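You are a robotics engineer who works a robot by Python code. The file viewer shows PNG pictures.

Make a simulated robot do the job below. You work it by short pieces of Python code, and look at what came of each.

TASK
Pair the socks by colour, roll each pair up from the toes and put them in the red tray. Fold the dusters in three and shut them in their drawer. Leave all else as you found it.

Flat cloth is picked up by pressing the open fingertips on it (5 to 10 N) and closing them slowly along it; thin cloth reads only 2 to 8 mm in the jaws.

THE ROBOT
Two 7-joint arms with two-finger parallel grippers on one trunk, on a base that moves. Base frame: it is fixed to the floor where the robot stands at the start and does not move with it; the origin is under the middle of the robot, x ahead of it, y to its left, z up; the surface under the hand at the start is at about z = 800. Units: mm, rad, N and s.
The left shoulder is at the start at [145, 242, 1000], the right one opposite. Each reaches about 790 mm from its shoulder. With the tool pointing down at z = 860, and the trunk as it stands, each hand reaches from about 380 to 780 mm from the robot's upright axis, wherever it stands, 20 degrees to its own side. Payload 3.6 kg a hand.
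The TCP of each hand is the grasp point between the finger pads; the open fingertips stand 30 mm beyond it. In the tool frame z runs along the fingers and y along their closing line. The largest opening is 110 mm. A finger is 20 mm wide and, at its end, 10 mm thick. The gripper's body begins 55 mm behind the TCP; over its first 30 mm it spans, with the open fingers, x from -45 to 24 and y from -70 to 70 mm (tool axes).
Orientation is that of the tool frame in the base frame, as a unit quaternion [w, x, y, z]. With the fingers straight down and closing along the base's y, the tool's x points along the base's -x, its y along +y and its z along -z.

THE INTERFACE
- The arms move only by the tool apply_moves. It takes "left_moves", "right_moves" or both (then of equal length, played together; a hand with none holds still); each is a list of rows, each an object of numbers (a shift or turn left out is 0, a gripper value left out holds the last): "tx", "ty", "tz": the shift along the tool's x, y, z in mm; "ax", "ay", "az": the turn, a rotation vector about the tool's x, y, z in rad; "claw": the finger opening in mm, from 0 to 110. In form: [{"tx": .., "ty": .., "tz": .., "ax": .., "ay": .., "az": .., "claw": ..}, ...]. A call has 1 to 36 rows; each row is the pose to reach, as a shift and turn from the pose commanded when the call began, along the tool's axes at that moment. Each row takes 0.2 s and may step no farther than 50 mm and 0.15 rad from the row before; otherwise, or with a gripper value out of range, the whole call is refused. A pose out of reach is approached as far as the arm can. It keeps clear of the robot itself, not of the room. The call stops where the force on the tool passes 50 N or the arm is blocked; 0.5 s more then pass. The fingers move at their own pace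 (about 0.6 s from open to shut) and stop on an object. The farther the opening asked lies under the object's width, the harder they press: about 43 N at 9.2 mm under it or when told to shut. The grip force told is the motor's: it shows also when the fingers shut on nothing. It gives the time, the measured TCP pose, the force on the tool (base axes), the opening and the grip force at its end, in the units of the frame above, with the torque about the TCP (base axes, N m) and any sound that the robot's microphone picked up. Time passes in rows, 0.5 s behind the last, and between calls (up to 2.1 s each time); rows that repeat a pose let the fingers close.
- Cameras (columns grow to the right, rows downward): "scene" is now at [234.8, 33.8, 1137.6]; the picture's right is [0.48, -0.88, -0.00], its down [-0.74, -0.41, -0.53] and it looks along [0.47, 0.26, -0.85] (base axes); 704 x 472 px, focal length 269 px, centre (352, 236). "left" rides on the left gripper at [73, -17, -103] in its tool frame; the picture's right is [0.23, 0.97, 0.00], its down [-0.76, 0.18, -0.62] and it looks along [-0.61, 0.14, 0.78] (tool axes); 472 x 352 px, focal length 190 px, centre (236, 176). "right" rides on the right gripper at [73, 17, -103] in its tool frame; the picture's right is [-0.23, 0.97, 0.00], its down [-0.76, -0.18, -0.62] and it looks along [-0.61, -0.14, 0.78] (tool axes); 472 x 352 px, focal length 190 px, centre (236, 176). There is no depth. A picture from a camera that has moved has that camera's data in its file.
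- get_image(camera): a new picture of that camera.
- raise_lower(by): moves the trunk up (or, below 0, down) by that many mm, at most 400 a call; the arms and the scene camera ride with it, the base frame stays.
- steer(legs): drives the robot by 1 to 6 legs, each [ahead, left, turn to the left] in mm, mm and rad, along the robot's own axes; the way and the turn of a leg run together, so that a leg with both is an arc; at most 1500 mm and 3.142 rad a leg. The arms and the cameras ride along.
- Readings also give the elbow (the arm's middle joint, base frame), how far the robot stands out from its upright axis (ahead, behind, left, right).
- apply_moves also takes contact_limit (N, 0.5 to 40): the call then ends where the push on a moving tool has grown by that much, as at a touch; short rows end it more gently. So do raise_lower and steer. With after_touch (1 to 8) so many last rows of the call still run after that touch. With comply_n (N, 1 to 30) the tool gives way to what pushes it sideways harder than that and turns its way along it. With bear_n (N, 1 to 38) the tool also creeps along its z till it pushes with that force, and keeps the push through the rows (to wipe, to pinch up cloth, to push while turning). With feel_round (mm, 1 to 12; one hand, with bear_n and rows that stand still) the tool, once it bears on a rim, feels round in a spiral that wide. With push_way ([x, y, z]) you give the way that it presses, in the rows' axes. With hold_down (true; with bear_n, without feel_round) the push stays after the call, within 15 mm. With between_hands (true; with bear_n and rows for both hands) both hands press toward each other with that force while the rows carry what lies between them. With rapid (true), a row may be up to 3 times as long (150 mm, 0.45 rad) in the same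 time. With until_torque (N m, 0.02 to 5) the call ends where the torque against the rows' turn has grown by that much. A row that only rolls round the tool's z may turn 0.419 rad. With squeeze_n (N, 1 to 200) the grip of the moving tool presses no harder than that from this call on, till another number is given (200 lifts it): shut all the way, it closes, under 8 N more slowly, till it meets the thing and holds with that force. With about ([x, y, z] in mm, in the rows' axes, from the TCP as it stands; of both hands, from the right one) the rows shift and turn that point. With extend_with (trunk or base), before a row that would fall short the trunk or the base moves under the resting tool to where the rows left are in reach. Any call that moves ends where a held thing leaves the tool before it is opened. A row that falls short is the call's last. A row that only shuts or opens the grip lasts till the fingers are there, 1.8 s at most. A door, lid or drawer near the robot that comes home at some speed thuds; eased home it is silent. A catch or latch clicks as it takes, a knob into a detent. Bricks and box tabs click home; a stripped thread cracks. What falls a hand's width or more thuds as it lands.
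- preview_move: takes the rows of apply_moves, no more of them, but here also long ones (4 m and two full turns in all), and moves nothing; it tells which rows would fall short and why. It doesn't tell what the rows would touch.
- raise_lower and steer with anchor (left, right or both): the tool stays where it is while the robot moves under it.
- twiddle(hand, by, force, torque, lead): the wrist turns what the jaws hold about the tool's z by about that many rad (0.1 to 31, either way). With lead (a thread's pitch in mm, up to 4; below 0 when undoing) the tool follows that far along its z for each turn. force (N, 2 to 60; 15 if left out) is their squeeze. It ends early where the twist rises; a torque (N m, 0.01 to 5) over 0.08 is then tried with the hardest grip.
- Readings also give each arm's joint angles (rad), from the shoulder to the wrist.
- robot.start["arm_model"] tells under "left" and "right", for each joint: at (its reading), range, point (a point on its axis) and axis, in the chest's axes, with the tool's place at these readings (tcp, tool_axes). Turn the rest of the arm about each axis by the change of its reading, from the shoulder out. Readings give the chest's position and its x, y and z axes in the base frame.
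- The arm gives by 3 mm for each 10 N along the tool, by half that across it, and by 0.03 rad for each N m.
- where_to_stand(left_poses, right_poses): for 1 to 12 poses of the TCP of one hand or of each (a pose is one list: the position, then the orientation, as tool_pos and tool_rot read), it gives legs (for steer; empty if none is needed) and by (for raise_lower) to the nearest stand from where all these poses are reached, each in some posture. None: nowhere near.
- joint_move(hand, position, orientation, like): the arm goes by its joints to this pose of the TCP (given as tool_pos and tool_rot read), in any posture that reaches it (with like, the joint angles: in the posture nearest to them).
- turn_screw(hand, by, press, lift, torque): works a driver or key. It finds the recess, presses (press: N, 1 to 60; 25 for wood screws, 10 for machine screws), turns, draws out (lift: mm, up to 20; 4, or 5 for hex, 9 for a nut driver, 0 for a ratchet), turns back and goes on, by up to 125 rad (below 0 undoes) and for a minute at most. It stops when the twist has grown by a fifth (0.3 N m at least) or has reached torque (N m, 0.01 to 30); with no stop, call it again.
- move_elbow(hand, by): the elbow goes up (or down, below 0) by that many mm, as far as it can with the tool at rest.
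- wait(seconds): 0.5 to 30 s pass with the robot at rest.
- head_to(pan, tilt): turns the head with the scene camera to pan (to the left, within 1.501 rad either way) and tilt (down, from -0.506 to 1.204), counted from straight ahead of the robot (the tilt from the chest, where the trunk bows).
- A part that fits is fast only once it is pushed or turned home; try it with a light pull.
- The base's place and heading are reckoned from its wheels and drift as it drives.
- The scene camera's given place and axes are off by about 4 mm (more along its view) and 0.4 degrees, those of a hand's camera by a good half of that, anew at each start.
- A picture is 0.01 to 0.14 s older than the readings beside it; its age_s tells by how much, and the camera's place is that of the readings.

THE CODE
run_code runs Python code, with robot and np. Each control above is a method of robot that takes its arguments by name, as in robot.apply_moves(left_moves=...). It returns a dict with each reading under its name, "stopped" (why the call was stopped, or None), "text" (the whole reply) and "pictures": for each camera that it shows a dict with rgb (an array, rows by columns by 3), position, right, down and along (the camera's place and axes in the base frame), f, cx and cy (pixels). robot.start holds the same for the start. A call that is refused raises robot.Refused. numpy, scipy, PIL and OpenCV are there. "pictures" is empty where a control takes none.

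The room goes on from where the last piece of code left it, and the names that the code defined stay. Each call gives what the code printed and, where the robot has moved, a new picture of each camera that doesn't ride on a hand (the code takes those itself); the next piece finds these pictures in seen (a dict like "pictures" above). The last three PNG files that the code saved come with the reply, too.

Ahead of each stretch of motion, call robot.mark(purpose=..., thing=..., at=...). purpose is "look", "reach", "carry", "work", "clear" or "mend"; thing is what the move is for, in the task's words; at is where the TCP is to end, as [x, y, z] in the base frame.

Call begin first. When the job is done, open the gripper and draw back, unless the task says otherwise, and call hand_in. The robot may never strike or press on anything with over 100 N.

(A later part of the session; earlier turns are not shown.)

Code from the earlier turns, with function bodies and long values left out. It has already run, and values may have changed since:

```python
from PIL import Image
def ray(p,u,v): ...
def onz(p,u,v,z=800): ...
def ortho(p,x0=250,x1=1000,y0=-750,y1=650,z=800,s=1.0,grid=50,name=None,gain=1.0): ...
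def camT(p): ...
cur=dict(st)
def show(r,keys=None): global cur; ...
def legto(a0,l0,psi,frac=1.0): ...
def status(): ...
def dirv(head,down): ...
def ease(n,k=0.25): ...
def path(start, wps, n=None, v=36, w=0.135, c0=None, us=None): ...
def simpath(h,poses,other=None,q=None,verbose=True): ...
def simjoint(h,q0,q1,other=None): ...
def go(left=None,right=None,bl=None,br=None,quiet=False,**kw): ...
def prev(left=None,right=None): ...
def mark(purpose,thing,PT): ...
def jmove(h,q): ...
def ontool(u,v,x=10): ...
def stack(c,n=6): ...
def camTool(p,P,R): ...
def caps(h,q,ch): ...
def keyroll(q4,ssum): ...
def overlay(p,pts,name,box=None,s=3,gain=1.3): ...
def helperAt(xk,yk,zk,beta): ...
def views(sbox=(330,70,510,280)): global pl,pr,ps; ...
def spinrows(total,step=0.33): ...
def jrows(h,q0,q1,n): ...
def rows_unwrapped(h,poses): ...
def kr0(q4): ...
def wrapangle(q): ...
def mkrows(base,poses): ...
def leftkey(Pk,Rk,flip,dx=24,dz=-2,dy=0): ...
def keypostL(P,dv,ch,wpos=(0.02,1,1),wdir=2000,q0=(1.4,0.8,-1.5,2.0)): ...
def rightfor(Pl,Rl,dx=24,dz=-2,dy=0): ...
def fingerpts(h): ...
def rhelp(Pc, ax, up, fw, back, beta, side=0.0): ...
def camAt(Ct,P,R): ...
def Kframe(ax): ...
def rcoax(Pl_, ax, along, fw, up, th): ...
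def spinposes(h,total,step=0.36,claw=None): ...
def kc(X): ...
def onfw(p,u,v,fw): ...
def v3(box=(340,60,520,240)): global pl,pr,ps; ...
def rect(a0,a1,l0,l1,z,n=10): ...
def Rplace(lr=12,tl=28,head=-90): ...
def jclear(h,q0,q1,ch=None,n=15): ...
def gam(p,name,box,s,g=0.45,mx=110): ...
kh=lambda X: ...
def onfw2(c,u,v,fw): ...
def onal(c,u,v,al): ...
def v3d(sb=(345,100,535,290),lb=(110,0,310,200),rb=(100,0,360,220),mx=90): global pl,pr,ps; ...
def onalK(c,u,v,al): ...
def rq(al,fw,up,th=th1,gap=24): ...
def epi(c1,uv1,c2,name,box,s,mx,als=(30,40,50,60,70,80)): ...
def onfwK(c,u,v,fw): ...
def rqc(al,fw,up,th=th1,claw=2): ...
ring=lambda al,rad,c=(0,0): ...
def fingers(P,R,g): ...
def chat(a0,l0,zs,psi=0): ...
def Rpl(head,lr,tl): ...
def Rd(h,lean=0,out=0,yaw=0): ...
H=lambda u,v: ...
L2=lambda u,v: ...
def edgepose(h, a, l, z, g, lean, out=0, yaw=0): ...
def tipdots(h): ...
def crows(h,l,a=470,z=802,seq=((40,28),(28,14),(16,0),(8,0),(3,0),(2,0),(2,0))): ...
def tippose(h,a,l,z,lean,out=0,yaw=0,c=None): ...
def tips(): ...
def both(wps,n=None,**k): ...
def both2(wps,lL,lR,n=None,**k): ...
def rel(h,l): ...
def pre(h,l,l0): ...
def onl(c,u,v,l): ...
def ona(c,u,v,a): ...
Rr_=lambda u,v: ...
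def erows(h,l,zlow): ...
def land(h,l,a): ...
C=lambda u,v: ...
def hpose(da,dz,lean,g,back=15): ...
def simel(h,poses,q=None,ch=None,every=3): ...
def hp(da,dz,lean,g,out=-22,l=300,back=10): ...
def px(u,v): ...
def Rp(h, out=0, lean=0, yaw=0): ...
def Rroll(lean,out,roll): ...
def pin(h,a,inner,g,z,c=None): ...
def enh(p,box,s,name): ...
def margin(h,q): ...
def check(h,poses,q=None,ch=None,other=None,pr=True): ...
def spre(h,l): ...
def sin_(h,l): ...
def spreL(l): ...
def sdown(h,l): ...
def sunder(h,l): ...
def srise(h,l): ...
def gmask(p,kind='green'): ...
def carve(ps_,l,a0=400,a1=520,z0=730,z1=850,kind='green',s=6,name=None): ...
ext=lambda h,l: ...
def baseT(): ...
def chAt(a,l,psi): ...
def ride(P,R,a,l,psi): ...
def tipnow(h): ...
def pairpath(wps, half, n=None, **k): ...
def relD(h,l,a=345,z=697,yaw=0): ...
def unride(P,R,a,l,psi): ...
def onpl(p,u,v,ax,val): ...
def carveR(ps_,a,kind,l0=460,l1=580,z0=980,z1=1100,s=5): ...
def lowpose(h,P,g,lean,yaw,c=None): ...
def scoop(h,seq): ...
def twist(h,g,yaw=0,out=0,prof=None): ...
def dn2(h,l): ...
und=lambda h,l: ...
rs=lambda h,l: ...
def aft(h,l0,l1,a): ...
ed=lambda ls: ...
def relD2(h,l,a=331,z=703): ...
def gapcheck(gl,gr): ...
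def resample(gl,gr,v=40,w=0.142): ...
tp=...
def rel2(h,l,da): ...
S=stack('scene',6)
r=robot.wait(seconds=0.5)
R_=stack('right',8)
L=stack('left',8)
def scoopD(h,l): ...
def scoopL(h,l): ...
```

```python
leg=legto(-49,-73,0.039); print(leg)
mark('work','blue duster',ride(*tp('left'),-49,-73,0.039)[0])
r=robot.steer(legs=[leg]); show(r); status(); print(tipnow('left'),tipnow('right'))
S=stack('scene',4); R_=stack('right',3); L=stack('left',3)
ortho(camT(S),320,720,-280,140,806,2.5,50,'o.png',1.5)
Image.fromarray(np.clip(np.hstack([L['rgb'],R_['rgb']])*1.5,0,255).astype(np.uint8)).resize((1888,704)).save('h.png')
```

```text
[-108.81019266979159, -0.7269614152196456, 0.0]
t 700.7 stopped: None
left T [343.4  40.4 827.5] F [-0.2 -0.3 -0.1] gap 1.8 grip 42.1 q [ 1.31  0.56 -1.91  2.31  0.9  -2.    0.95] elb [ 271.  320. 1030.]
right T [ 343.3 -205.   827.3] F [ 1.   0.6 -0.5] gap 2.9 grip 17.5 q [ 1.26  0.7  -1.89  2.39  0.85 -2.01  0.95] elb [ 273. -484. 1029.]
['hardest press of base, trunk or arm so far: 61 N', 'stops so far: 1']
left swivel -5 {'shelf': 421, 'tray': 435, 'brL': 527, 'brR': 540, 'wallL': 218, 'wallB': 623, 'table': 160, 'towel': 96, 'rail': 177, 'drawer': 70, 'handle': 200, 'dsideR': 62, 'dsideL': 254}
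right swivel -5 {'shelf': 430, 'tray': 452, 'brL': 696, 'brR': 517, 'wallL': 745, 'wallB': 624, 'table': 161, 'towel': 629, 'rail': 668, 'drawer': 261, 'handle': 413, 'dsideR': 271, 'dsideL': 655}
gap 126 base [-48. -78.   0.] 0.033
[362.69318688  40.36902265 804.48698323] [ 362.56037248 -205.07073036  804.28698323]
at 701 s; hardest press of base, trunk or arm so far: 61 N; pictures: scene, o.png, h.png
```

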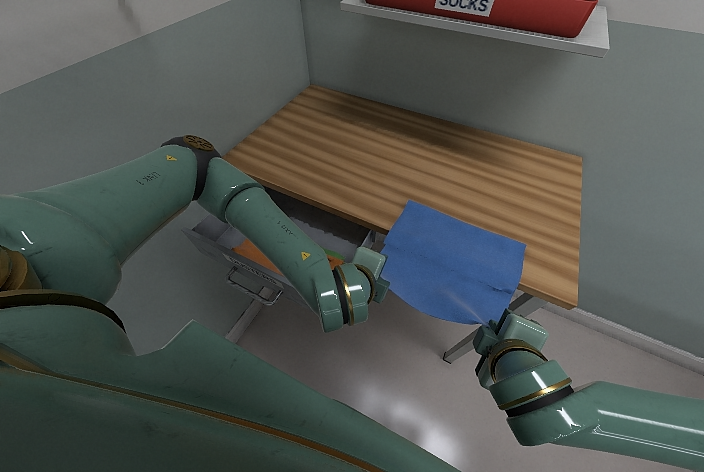

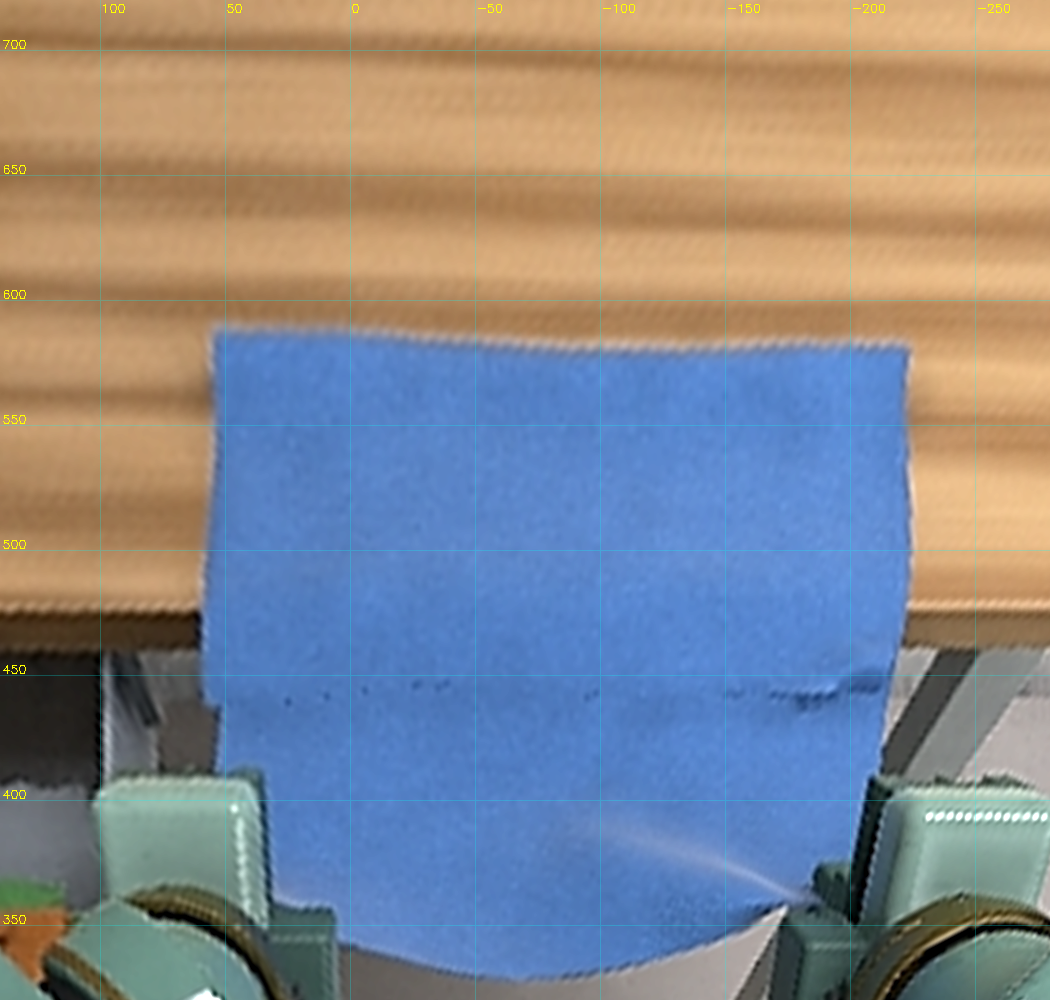

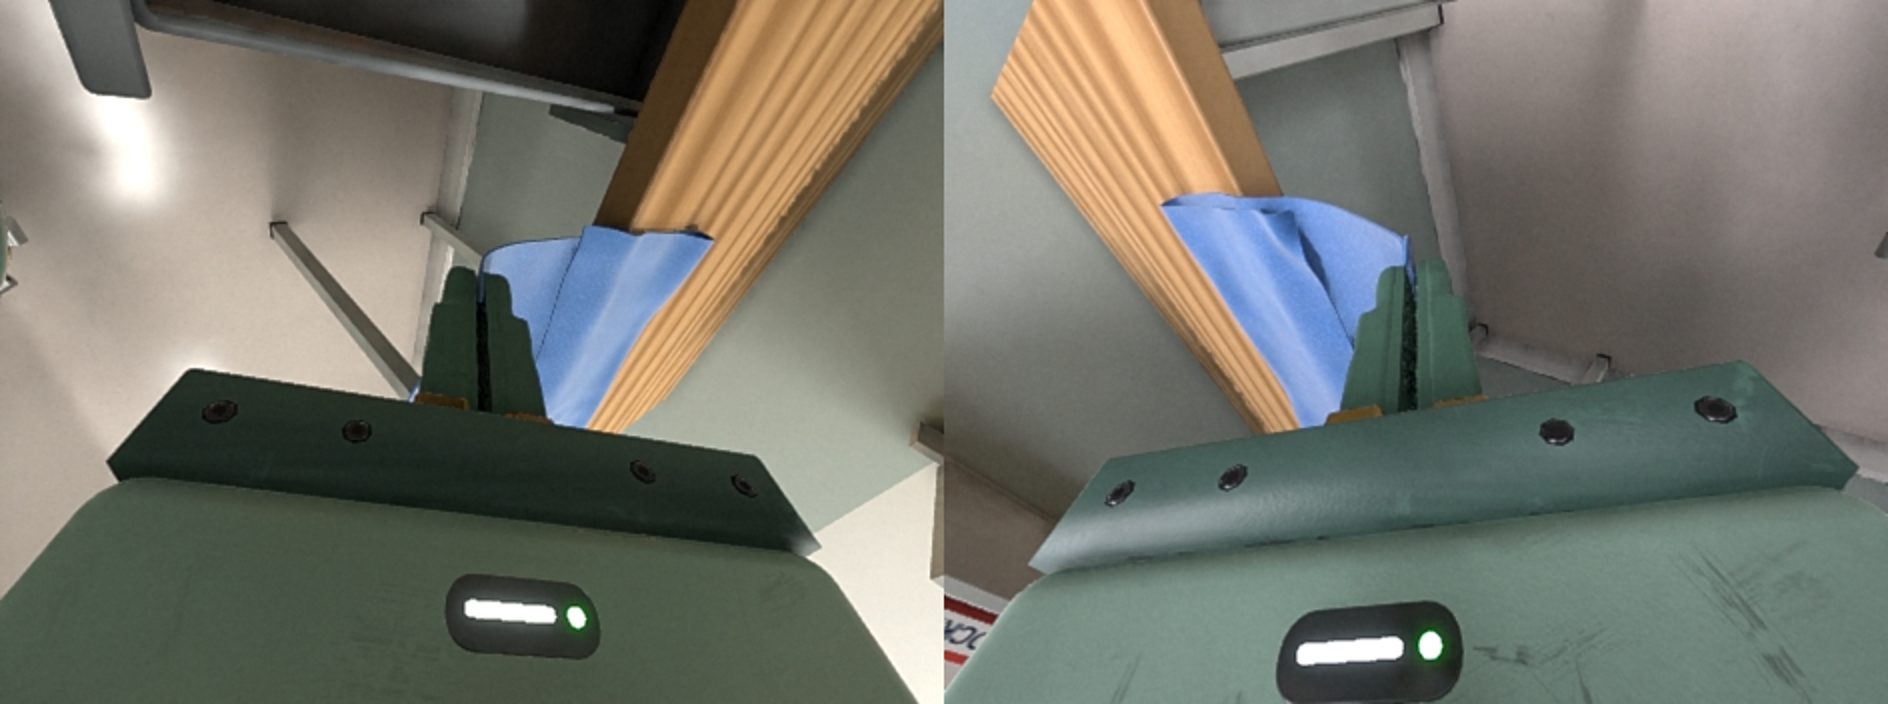

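```python
gl,gr=pairpath([(372,-83,838,36,0),(398,-84,878,30,0),(443,-86,900,22,0),(488,-87,889,12,0),(516,-87.5,856,3,0),(525,-87.5,826,-4,0)],122,v=24,w=0.11)
gl=[(P,R,0) for P,R,c in gl]; gr=[(P,R,0) for P,R,c in gr]
cl=check('left',gl); cr=check('right',gr); t=prev(gl,gr); gapcheck(gl,gr); print(len(gl))
if cl[1]<1 and cr[1]<1 and cl[3]>-0.1 and cr[3]>-0.1 and 'every row' in t:
    mark('work','blue duster',gl[-1][0]); go(gl,gr,squeeze_n=20)
    S=stack('scene',4); R_=stack('right',3); L=stack('left',3)
    ortho(camT(S),380,680,-280,140,808,2.5,50,'o.png',1.5)
    a=ortho(camT(L),400,620,-30,110,806,4,10,None,1.8); b=ortho(camT(R_),400,620,-290,-150,806,4,10,None,1.8)
    Image.fromarray(np.hstack([a,b])).save('o2.png')
    Image.fromarray(np.clip(np.hstack([L['rgb'],R_['rgb']])*1.5,0,255).astype(np.uint8)).resize((1888,704)).save('h.png')
    print(camT(L)['position'],camT(R_)['position'])
```

```text
chk left 15 err 0.0 jmargin (0.18, 4) q2min 0.24 swivel (-7, -2, -7) {'drawer': 76, 'dsideR': 65} [ 1.5   0.24 -1.51  1.1   1.99 -1.82 -0.17]
chk right 15 err 0.0 jmargin (0.09, 4) q2min 0.44 swivel (-5, -2, -4) {} [ 1.5   0.44 -1.53  1.26  2.   -1.8  -0.15]
preview: every row is in reach
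armgap 124 max turn 0.08
15
t 704.2 stopped: None
left T [526.9  35.1 856.3] F [ 0.3 -0.5  0.1] gap 1.9 grip 22.0 q [ 1.49  0.24 -1.5   1.11  1.97 -1.84 -0.16] elb [ 326.  227. 1081.]
right T [ 526.6 -209.3  856.6] F [-0.1  0.3 -0.1] gap 2.9 grip 17.8 q [ 1.49  0.44 -1.5   1.27  1.98 -1.82 -0.13] elb [ 333. -410. 1084.]
["left joints allow a turn about the tool's z of: [2.967, -3.665]", "right joints allow a turn about the tool's z of: [3.491, -2.967]", 'hardest press of base, trunk or arm so far: 61 N', 'stops so far: 1']
[517.45420432 108.21195141 960.6       ] [ 516.34721429 -282.02704532  961.4       ]
at 704 s; hardest press of base, trunk or arm so far: 61 N; pictures: scene, o.png, o2.png, h.png
```

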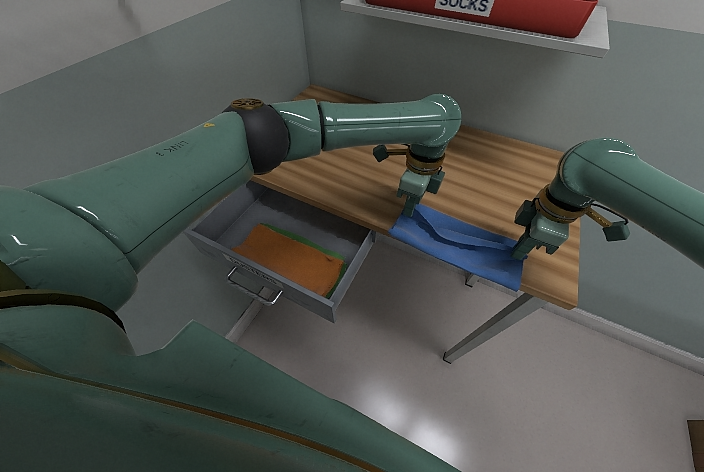

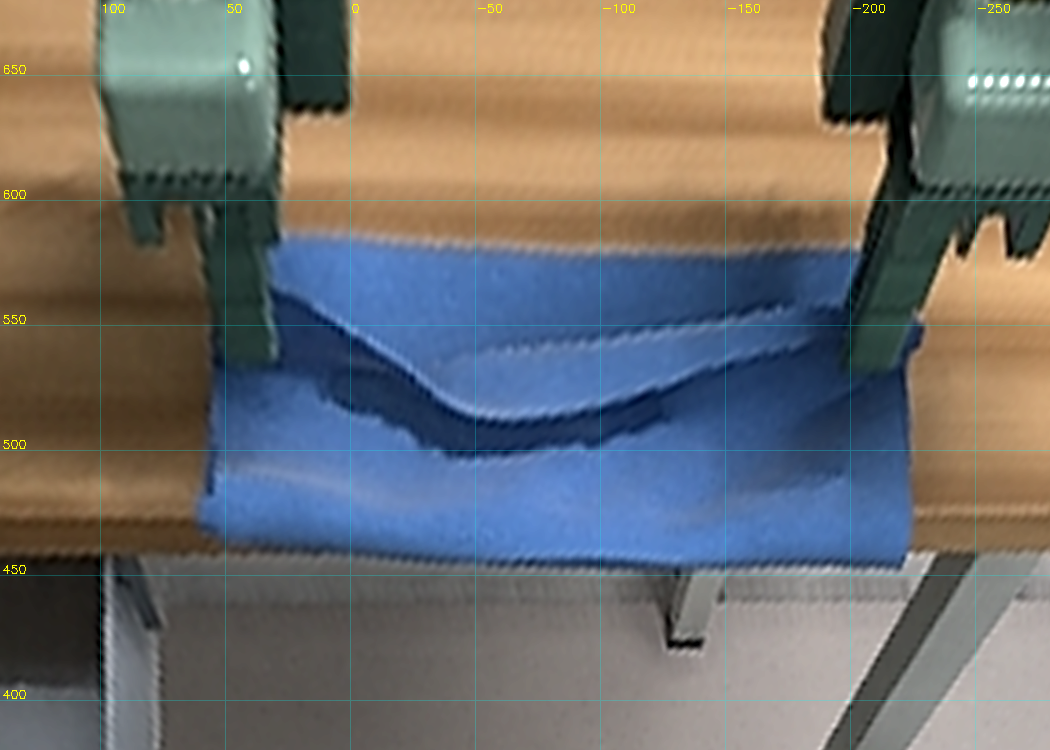

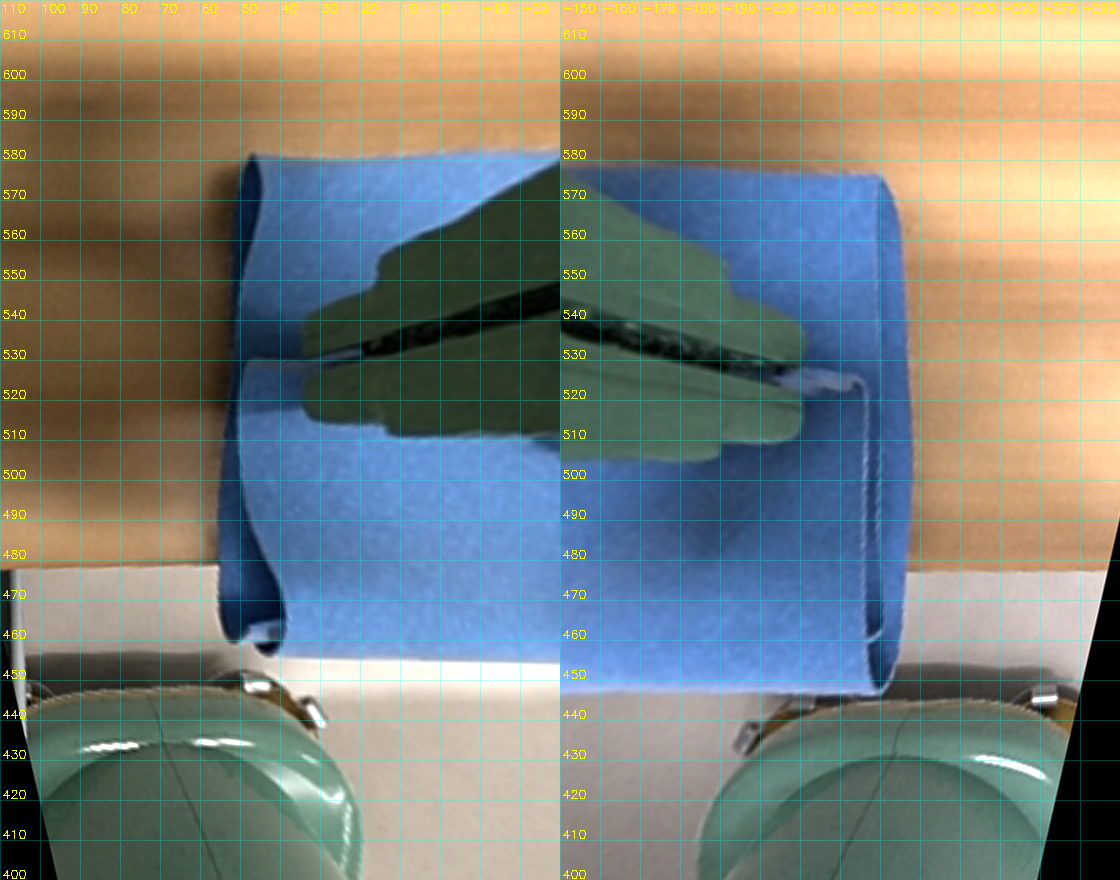

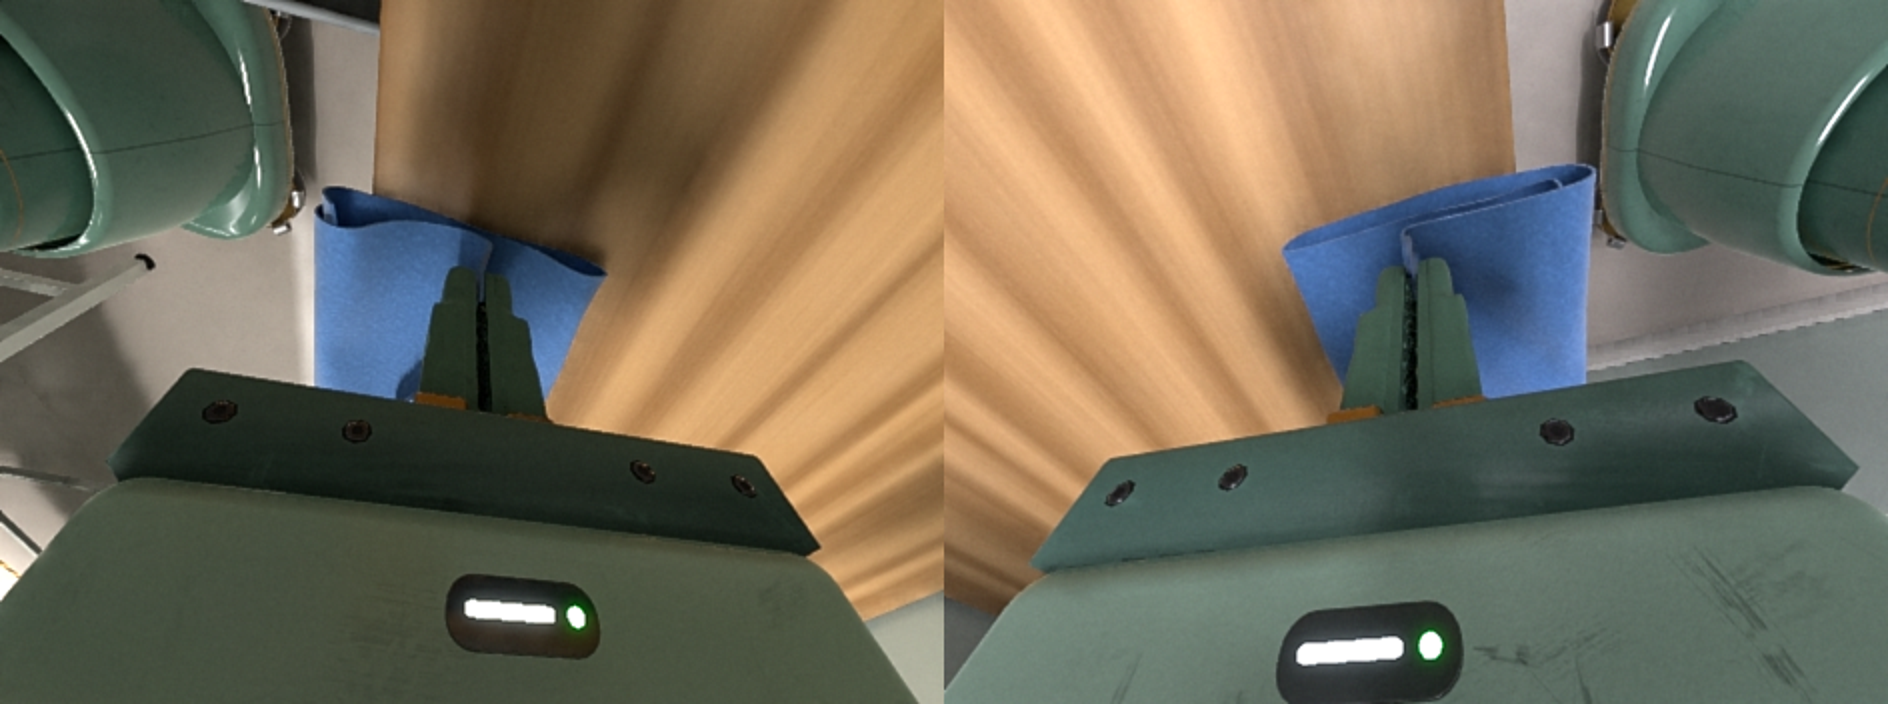

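```python
lL,lR=35,-210.5; aL,aR=525,534
gl=[tippose('left',aL,lL,821,-4,c=0),tippose('left',aL,lL,818,-3,c=0)]+[(P+[0,0,1],R,c) for P,R,c in land('left',lL,aL)[2:7]]
gr=[tippose('right',aR-2,lR,822,-4,c=0),tippose('right',aR,lR,818,-3,c=0)]+[(P+[0,0,1],R,c) for P,R,c in land('right',lR,aR)[2:7]]
cl=check('left',gl); cr=check('right',gr); t=prev(gl,gr); gapcheck(gl,gr); print([(x[0].round(1),x[2]) for x in gr])
if cl[1]<1 and cr[1]<1 and cl[3]>-0.1 and cr[3]>-0.1 and 'every row' in t:
    mark('work','blue duster',gl[1][0]); go(gl[:2],gr[:2])
    mark('clear','blue duster',gl[-1][0]); go(gl[2:],gr[2:],squeeze_n=200)
    S=stack('scene',4); R_=stack('right',3); L=stack('left',3)
    ortho(camT(S),380,680,-280,140,808,2.5,50,'o.png',1.5)
    a=ortho(camT(L),400,620,-60,80,806,4,10,None,1.8); b=ortho(camT(R_),400,620,-260,-120,806,4,10,None,1.8)
    Image.fromarray(np.hstack([a,b])).save('o2.png')
    Image.fromarray(np.clip(np.hstack([L['rgb'],R_['rgb']])*1.5,0,255).astype(np.uint8)).resize((1888,704)).save('h.png')
    print(camT(L)['position'],camT(R_)['position'])
```

```text
chk left 7 err 0.0 jmargin (0.64, 2) q2min 0.23 swivel (-8, -7, -7) {} [ 1.5   0.37 -1.52  1.44  1.65 -1.66 -0.01]
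chk right 7 err 0.0 jmargin (0.82, 2) q2min 0.42 swivel (-6, -6, -6) {} [ 1.49  0.54 -1.5   1.52  1.65 -1.65 -0.03]
preview: every row is in reach
armgap 126 max turn 0.105
[(array([ 534.1, -210.5,  851.9]), 0), (array([ 535.6, -210.5,  848. ]), 0), (array([ 538. , -210.5,  847.3]), 16), (array([ 541. , -210.5,  847.5]), 20), (array([ 542.9, -210.5,  848.3]), 20), (array([ 542.3, -210.5,  858.2]), 24), (array([ 538.9, -210.5,  873.4]), 28)]
t 705.6 stopped: None
left T [526.7  35.  847.5] F [ 0.  -0.4  0.1] gap 1.9 grip 21.6 q [ 1.48  0.24 -1.5   1.11  1.94 -1.81 -0.17] elb [ 324.  229. 1076.]
right T [ 535.9 -209.9  847.9] F [ 0.2  0.4 -0.2] gap 2.9 grip 17.7 q [ 1.48  0.42 -1.5   1.22  1.95 -1.8  -0.18] elb [ 334. -402. 1079.]
["left joints allow a turn about the tool's z of: [2.793, -3.316]", "right joints allow a turn about the tool's z of: [3.665, -2.793]", 'hardest press of base, trunk or arm so far: 61 N', 'stops so far: 1']
t 707.1 stopped: None
left T [529.3  35.4 873.6] F [-0.2 -0.6  0.3] gap 27.8 grip 0.0 q [ 1.49  0.38 -1.51  1.45  1.65 -1.67 -0.  ] elb [ 315.  269. 1083.]
right T [ 539.1 -211.2  873.5] F [ 0.2  0.6 -0.5] gap 27.8 grip 0.0 q [ 1.48  0.55 -1.5   1.54  1.65 -1.65 -0.03] elb [ 321. -441. 1085.]
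["left joints allow a turn about the tool's z of: [2.967, -2.967]", "right joints allow a turn about the tool's z of: [2.967, -2.967]", 'hardest press of base, trunk or arm so far: 61 N', 'stops so far: 1']
[489.7649686  109.42282914 970.2       ] [ 498.92987753 -284.03611973  970.4       ]
at 707 s; hardest press of base, trunk or arm so far: 61 N; pictures: scene, o.png, o2.png, h.png
```

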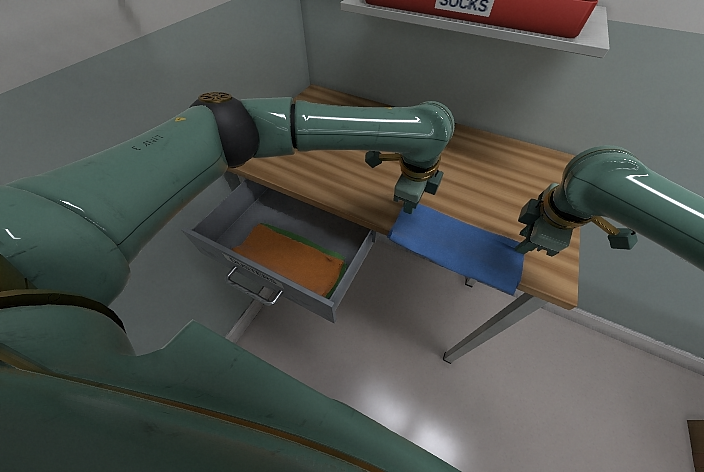

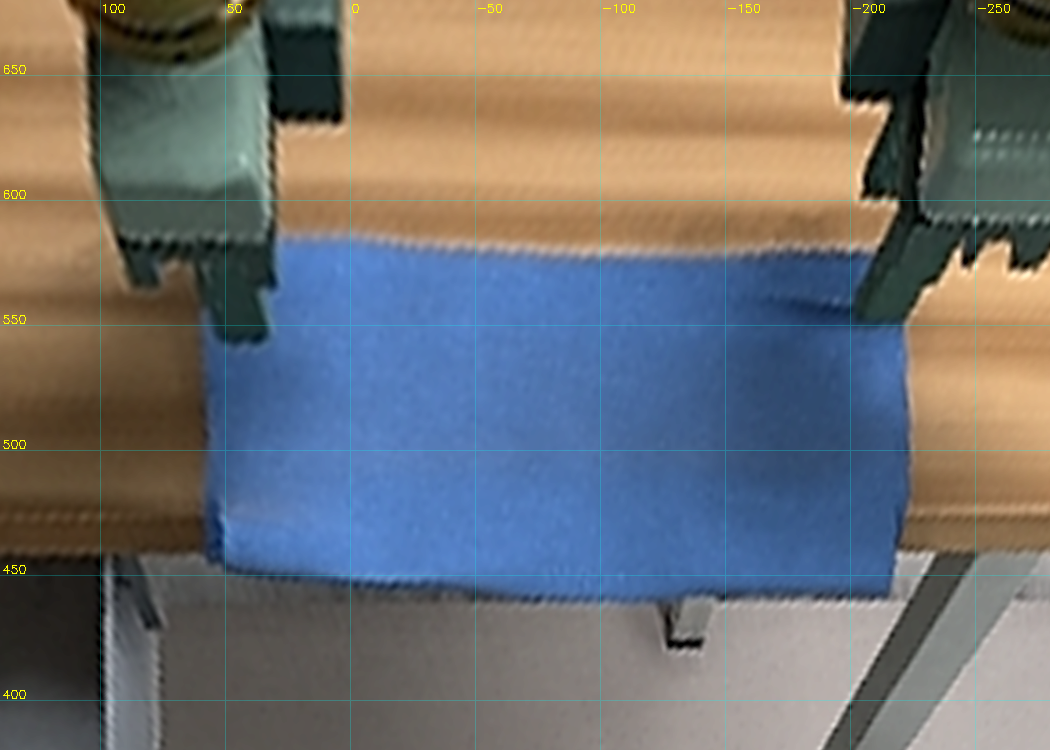

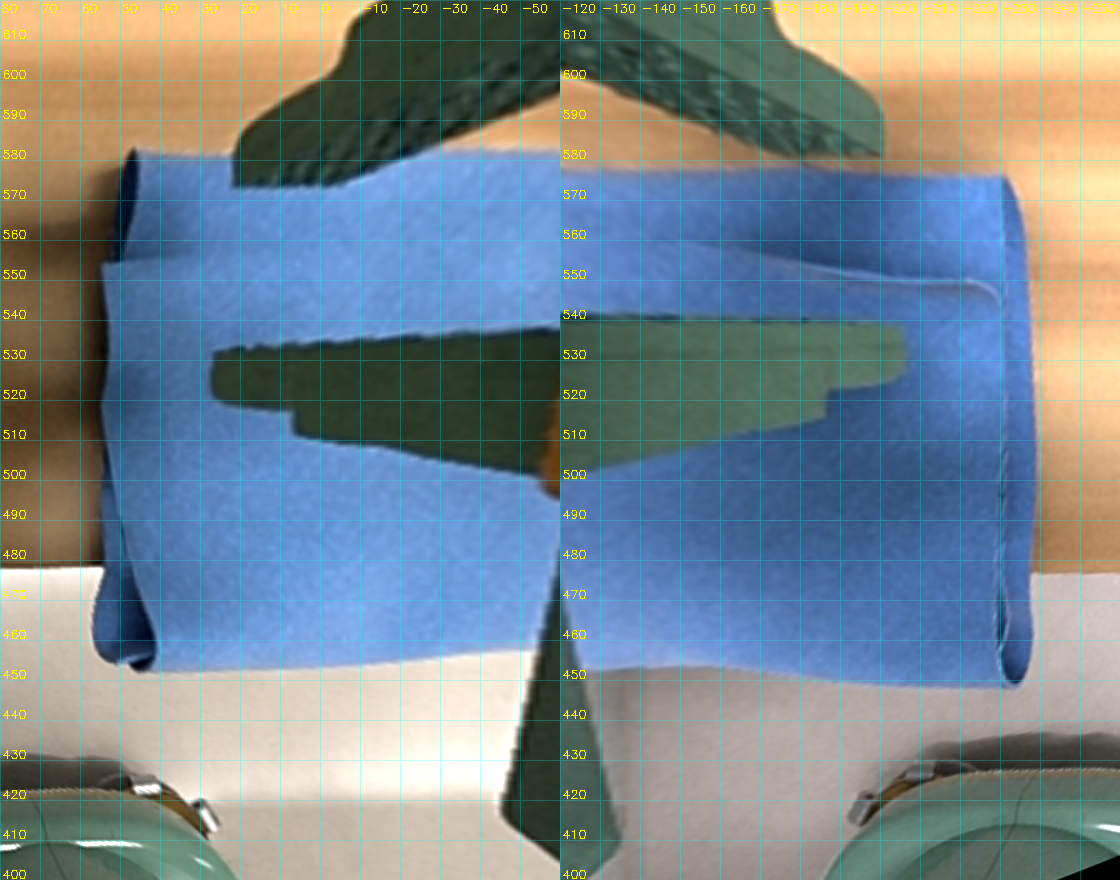

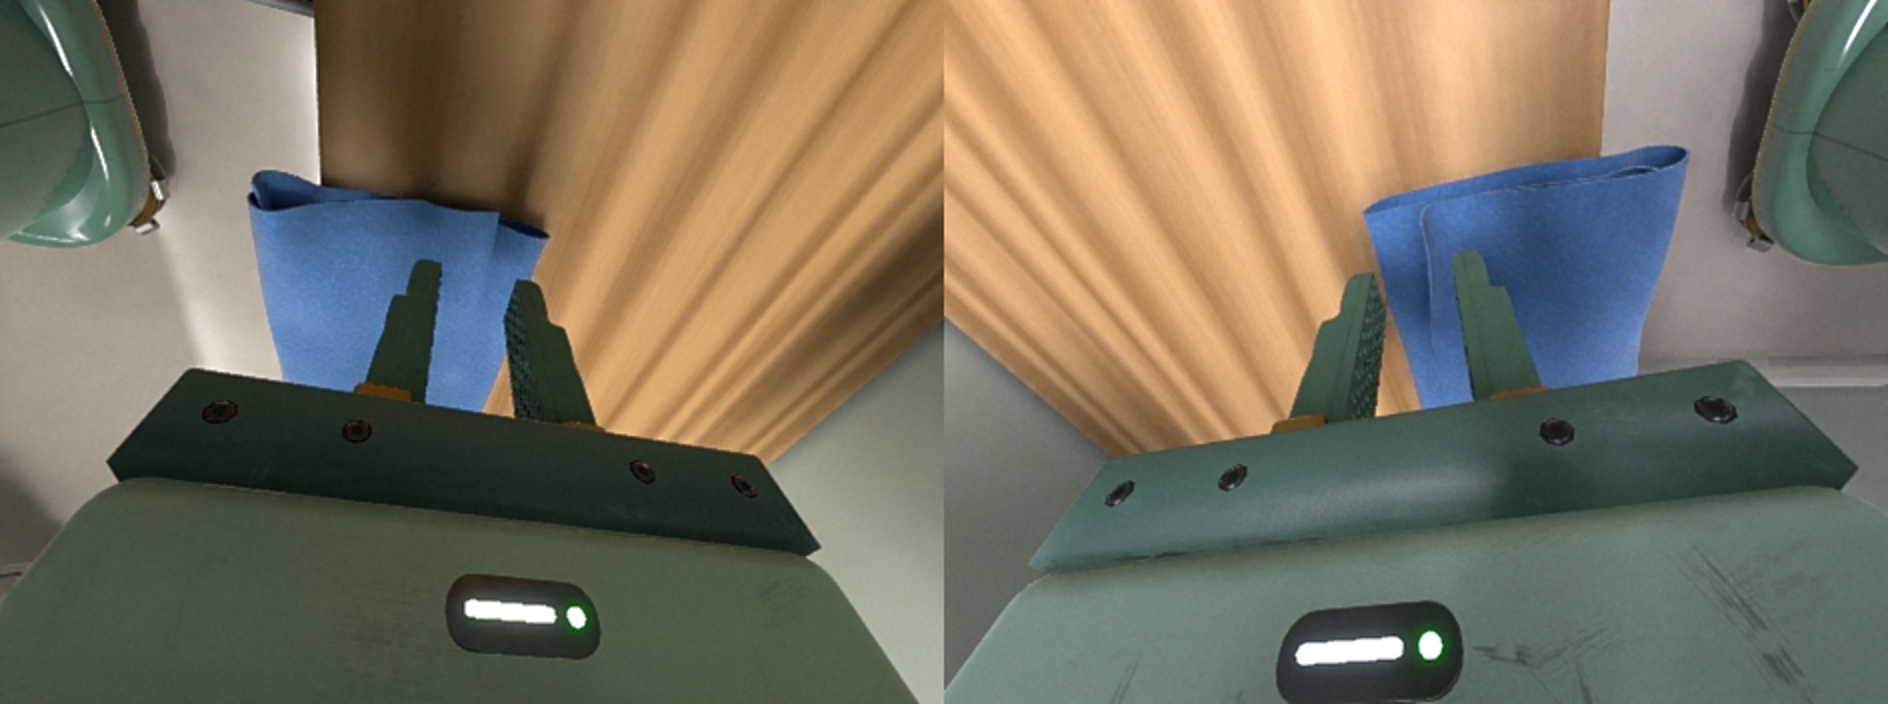

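```python
R_=stack('right',10); S=stack('scene',10)
overlay(R_,[],'b.png',(200,80,290,210),8,2.2)
overlay(S,[],'z.png',(470,225,540,285),14,2.0)
```

```text
at 707 s; hardest press of base, trunk or arm so far: 61 N; pictures: b.png, z.png
```

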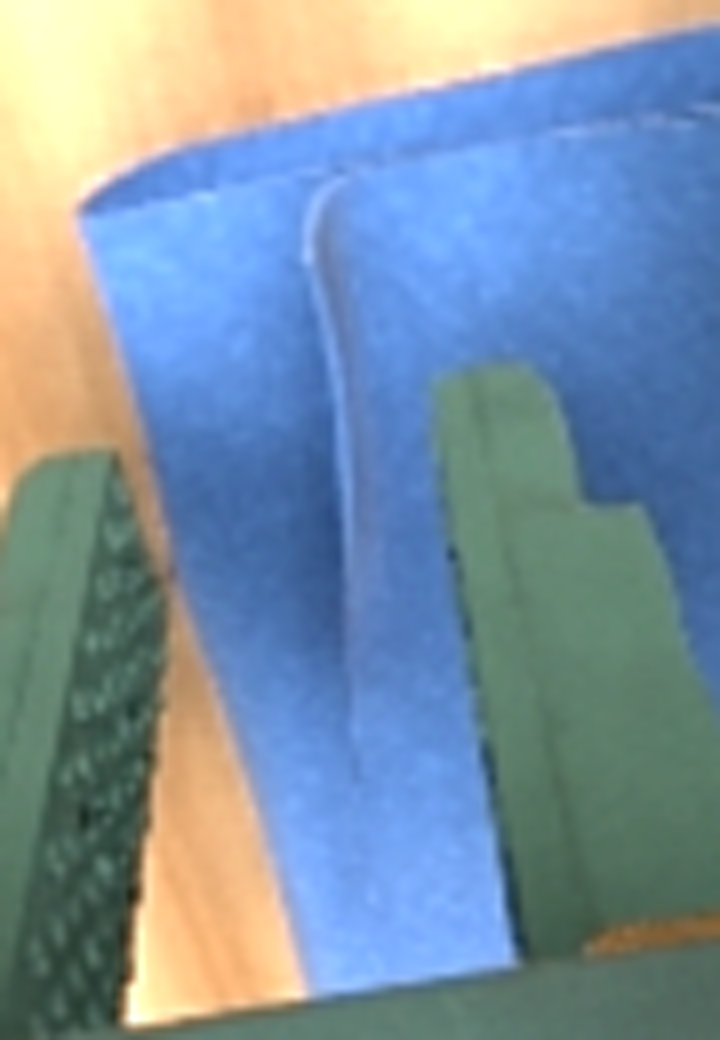

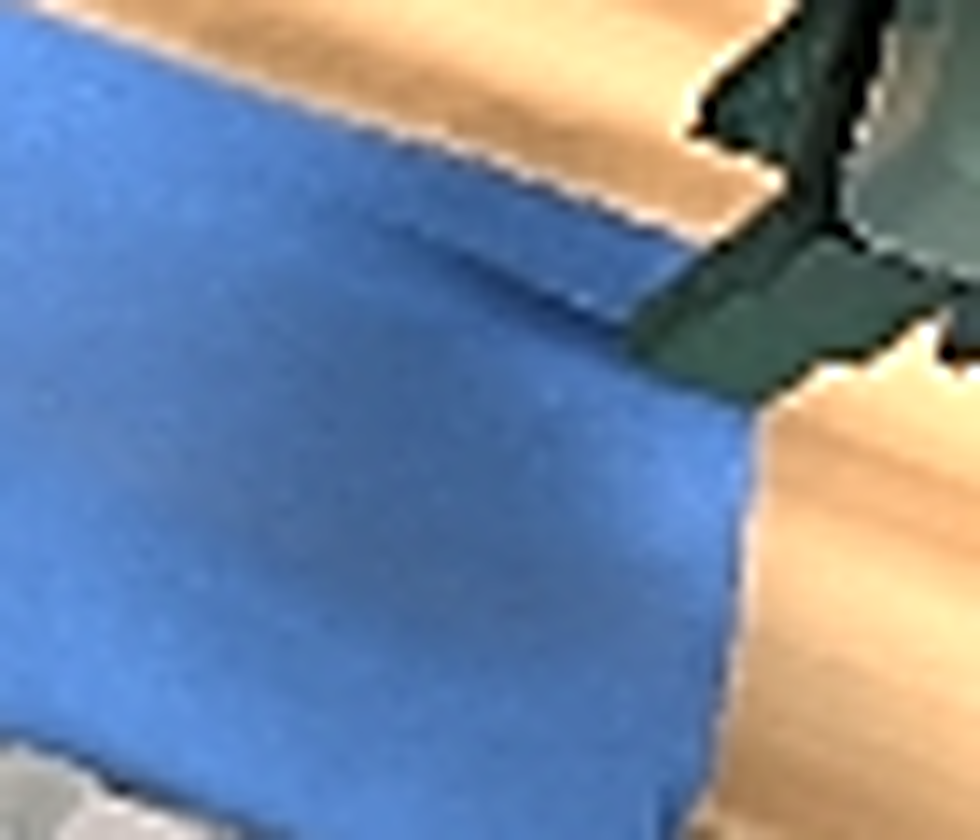

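```python
r=robot.wait(seconds=2); show(r)
R2=stack('right',10)
overlay(R2,[],'b.png',(200,80,290,210),8,2.2)
print(np.abs(R2['rgb'].astype(float)-R_['rgb'])[100:180,230:250].max())
c=camT(R2)
for uv in [(238.5,112),(240,103),(243,104),(242,130),(243.5,150),(244,175)]:
    print(uv,[onz(c,*uv,z).round(1) for z in (808,820)], onpl(c,*uv,1,-230).round(1))
```

```text
t 709.1 stopped: None
left T [529.2  35.1 873.7] F [ 0.2 -0.3 -0.1] gap 27.8 grip 0.1 q [ 1.49  0.38 -1.51  1.45  1.65 -1.67 -0.01] elb [ 315.  269. 1083.]
right T [ 538.9 -211.2  873.3] F [ 0.3  0.7 -0.7] gap 27.8 grip 0.1 q [ 1.48  0.55 -1.49  1.53  1.65 -1.65 -0.03] elb [ 321. -441. 1085.]
['hardest press of base, trunk or arm so far: 61 N', 'stops so far: 1']
23.0
(238.5, 112) [array([ 549. , -222.7,  808. ]), array([ 545.3, -227.3,  820. ])] [ 543.1 -230.   827.3]
(240, 103) [array([ 545.9, -230.4,  808. ]), array([ 542.4, -234.4,  820. ])] [ 546.2 -230.   806.8]
(243, 104) [array([ 543.4, -229.2,  808. ]), array([ 540.1, -233.2,  820. ])] [ 542.7 -230.   810.5]
(242, 130) [array([ 549.6, -205. ,  808. ]), array([ 545.8, -210.8,  820. ])] [ 533.5 -230.   859.5]
(243.5, 150) [array([ 552.8, -182.5,  808. ]), array([ 548.8, -190. ,  820. ])] [ 527.6 -230.   884. ]
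(244, 175) [array([ 559.3, -148.9,  808. ]), array([ 554.8, -158.9,  820. ])] [ 523.1 -230.   905.5]
at 709 s; hardest press of base, trunk or arm so far: 61 N; pictures: scene, b.png
```

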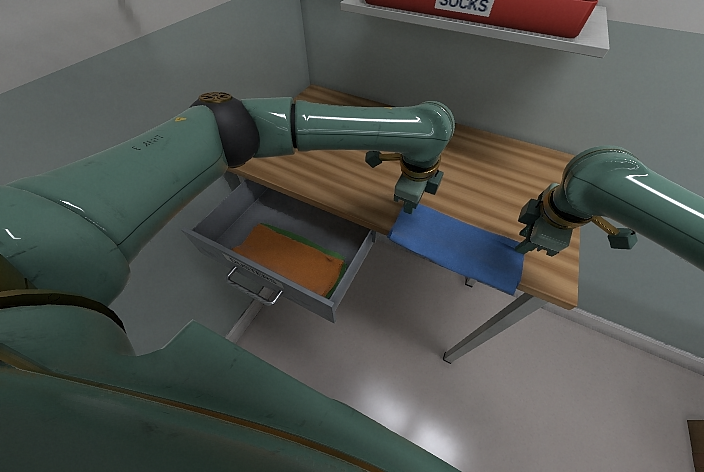

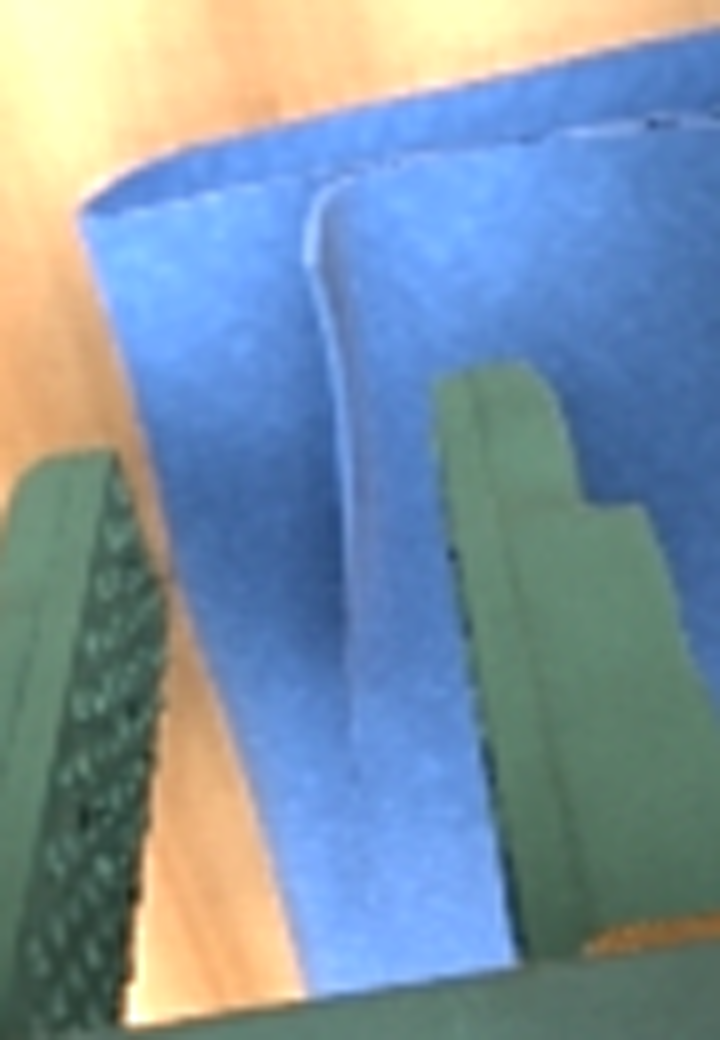

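```python
l=-212
A=[tippose('right',531,l,843,11,c=0),tippose('right',525,l,833,7,c=0),tippose('right',524,l,821,4,c=0),tippose('right',531,l,815.5,2,c=0),tippose('right',543,l,814.5,0,c=0),tippose('right',553,l,814,0,c=0)]
B=[tippose('right',553,l,z,0,c=0) for z in (811,808.5,806.5,804.5,803)]
c=check('right',A+B); t=prev(right=A+B)
if c[1]<1 and c[3]>-0.1 and 'every row' in t:
    mark('mend','blue duster',B[2][0]); go(right=A)
    rows=mkrows(tp('right'),B)+[dict(tz=-10,claw=0),dict(tz=-26,claw=0)]
    print(rows[-3:])
```

```text
chk right 11 err 0.0 jmargin (0.79, 2) q2min 0.39 swivel (-7, -5, -7) {} [ 1.45  0.39 -1.49  1.14  1.86 -1.72 -0.25]
preview: every row is in reach
t 710.6 stopped: None
left T [529.3  35.1 873.7] F [ 0.1 -0.2  0. ] gap 27.8 grip 0.1 q [ 1.49  0.38 -1.51  1.45  1.65 -1.67 -0.01] elb [ 315.  269. 1083.]
right T [ 552.7 -211.7  844. ] F [ 0.3  0.4 -0.5] gap 0.0 grip 33.3 q [ 1.46  0.4  -1.48  1.17  1.88 -1.75 -0.23] elb [ 334. -398. 1076.]
["right joints allow a turn about the tool's z of: [3.316, -2.793]", 'hardest press of base, trunk or arm so far: 61 N', 'stops so far: 1']
[{'tx': 0.3353303633365351, 'ty': -0.29720939367203086, 'tz': 10.999146841382837, 'ax': 0.0016148070749190425, 'ay': 0.0011783646676024296, 'az': 0.0006175227794718524, 'claw': 0.0}, {'tz': -10, 'claw': 0}, {'tz': -26, 'claw': 0}]
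at 711 s; hardest press of base, trunk or arm so far: 61 N; pictures: scene
```

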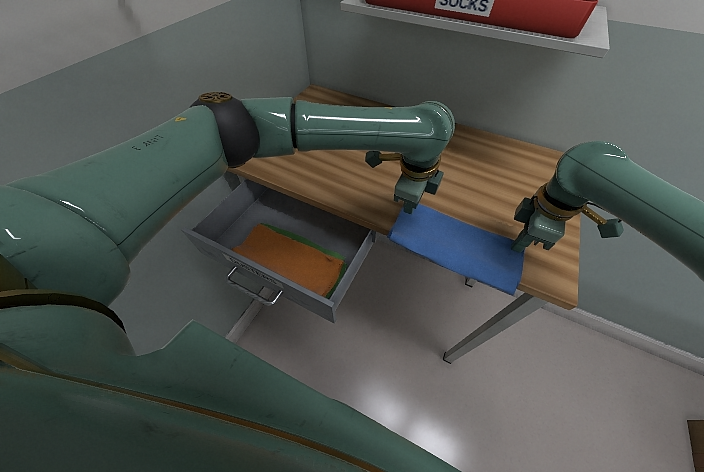

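```python
R2=stack('right',4); overlay(R2,[],'a.png',(170,80,300,190),7,2.2)
rows=mkrows(tp('right'),B)+[dict(tz=2,claw=0),dict(tz=-16,claw=14)]
r=robot.apply_moves(right_moves=rows,contact_limit=3,after_touch=2); show(r); print(tipnow('right'))
R2=stack('right',6); overlay(R2,[],'b.png',(170,70,300,190),7,2.2)
S=stack('scene',6); overlay(S,[],'z.png',(470,225,540,285),14,2.0)
```

```text
t 713.6 stopped: None
left T [529.2  35.1 873.7] F [ 0.1 -0.6  0. ] gap 27.8 grip 0.1 q [ 1.49  0.38 -1.51  1.45  1.65 -1.67 -0.01] elb [ 315.  269. 1083.]
right T [ 552.7 -211.5  863.9] F [ 0.5  0.4 -0.4] gap 14.1 grip 0.1 q [ 1.5   0.41 -1.47  1.2   1.92 -1.79 -0.19] elb [ 336. -402. 1085.]
["right joints allow a turn about the tool's z of: [3.316, -2.793]", 'a touch in row 5; it went on from row 6', 'hardest press of base, trunk or arm so far: 61 N', 'stops so far: 1']
[ 552.65933806 -211.48734255  833.9       ]
at 714 s; hardest press of base, trunk or arm so far: 61 N; pictures: scene, a.png, b.png, z.png
```

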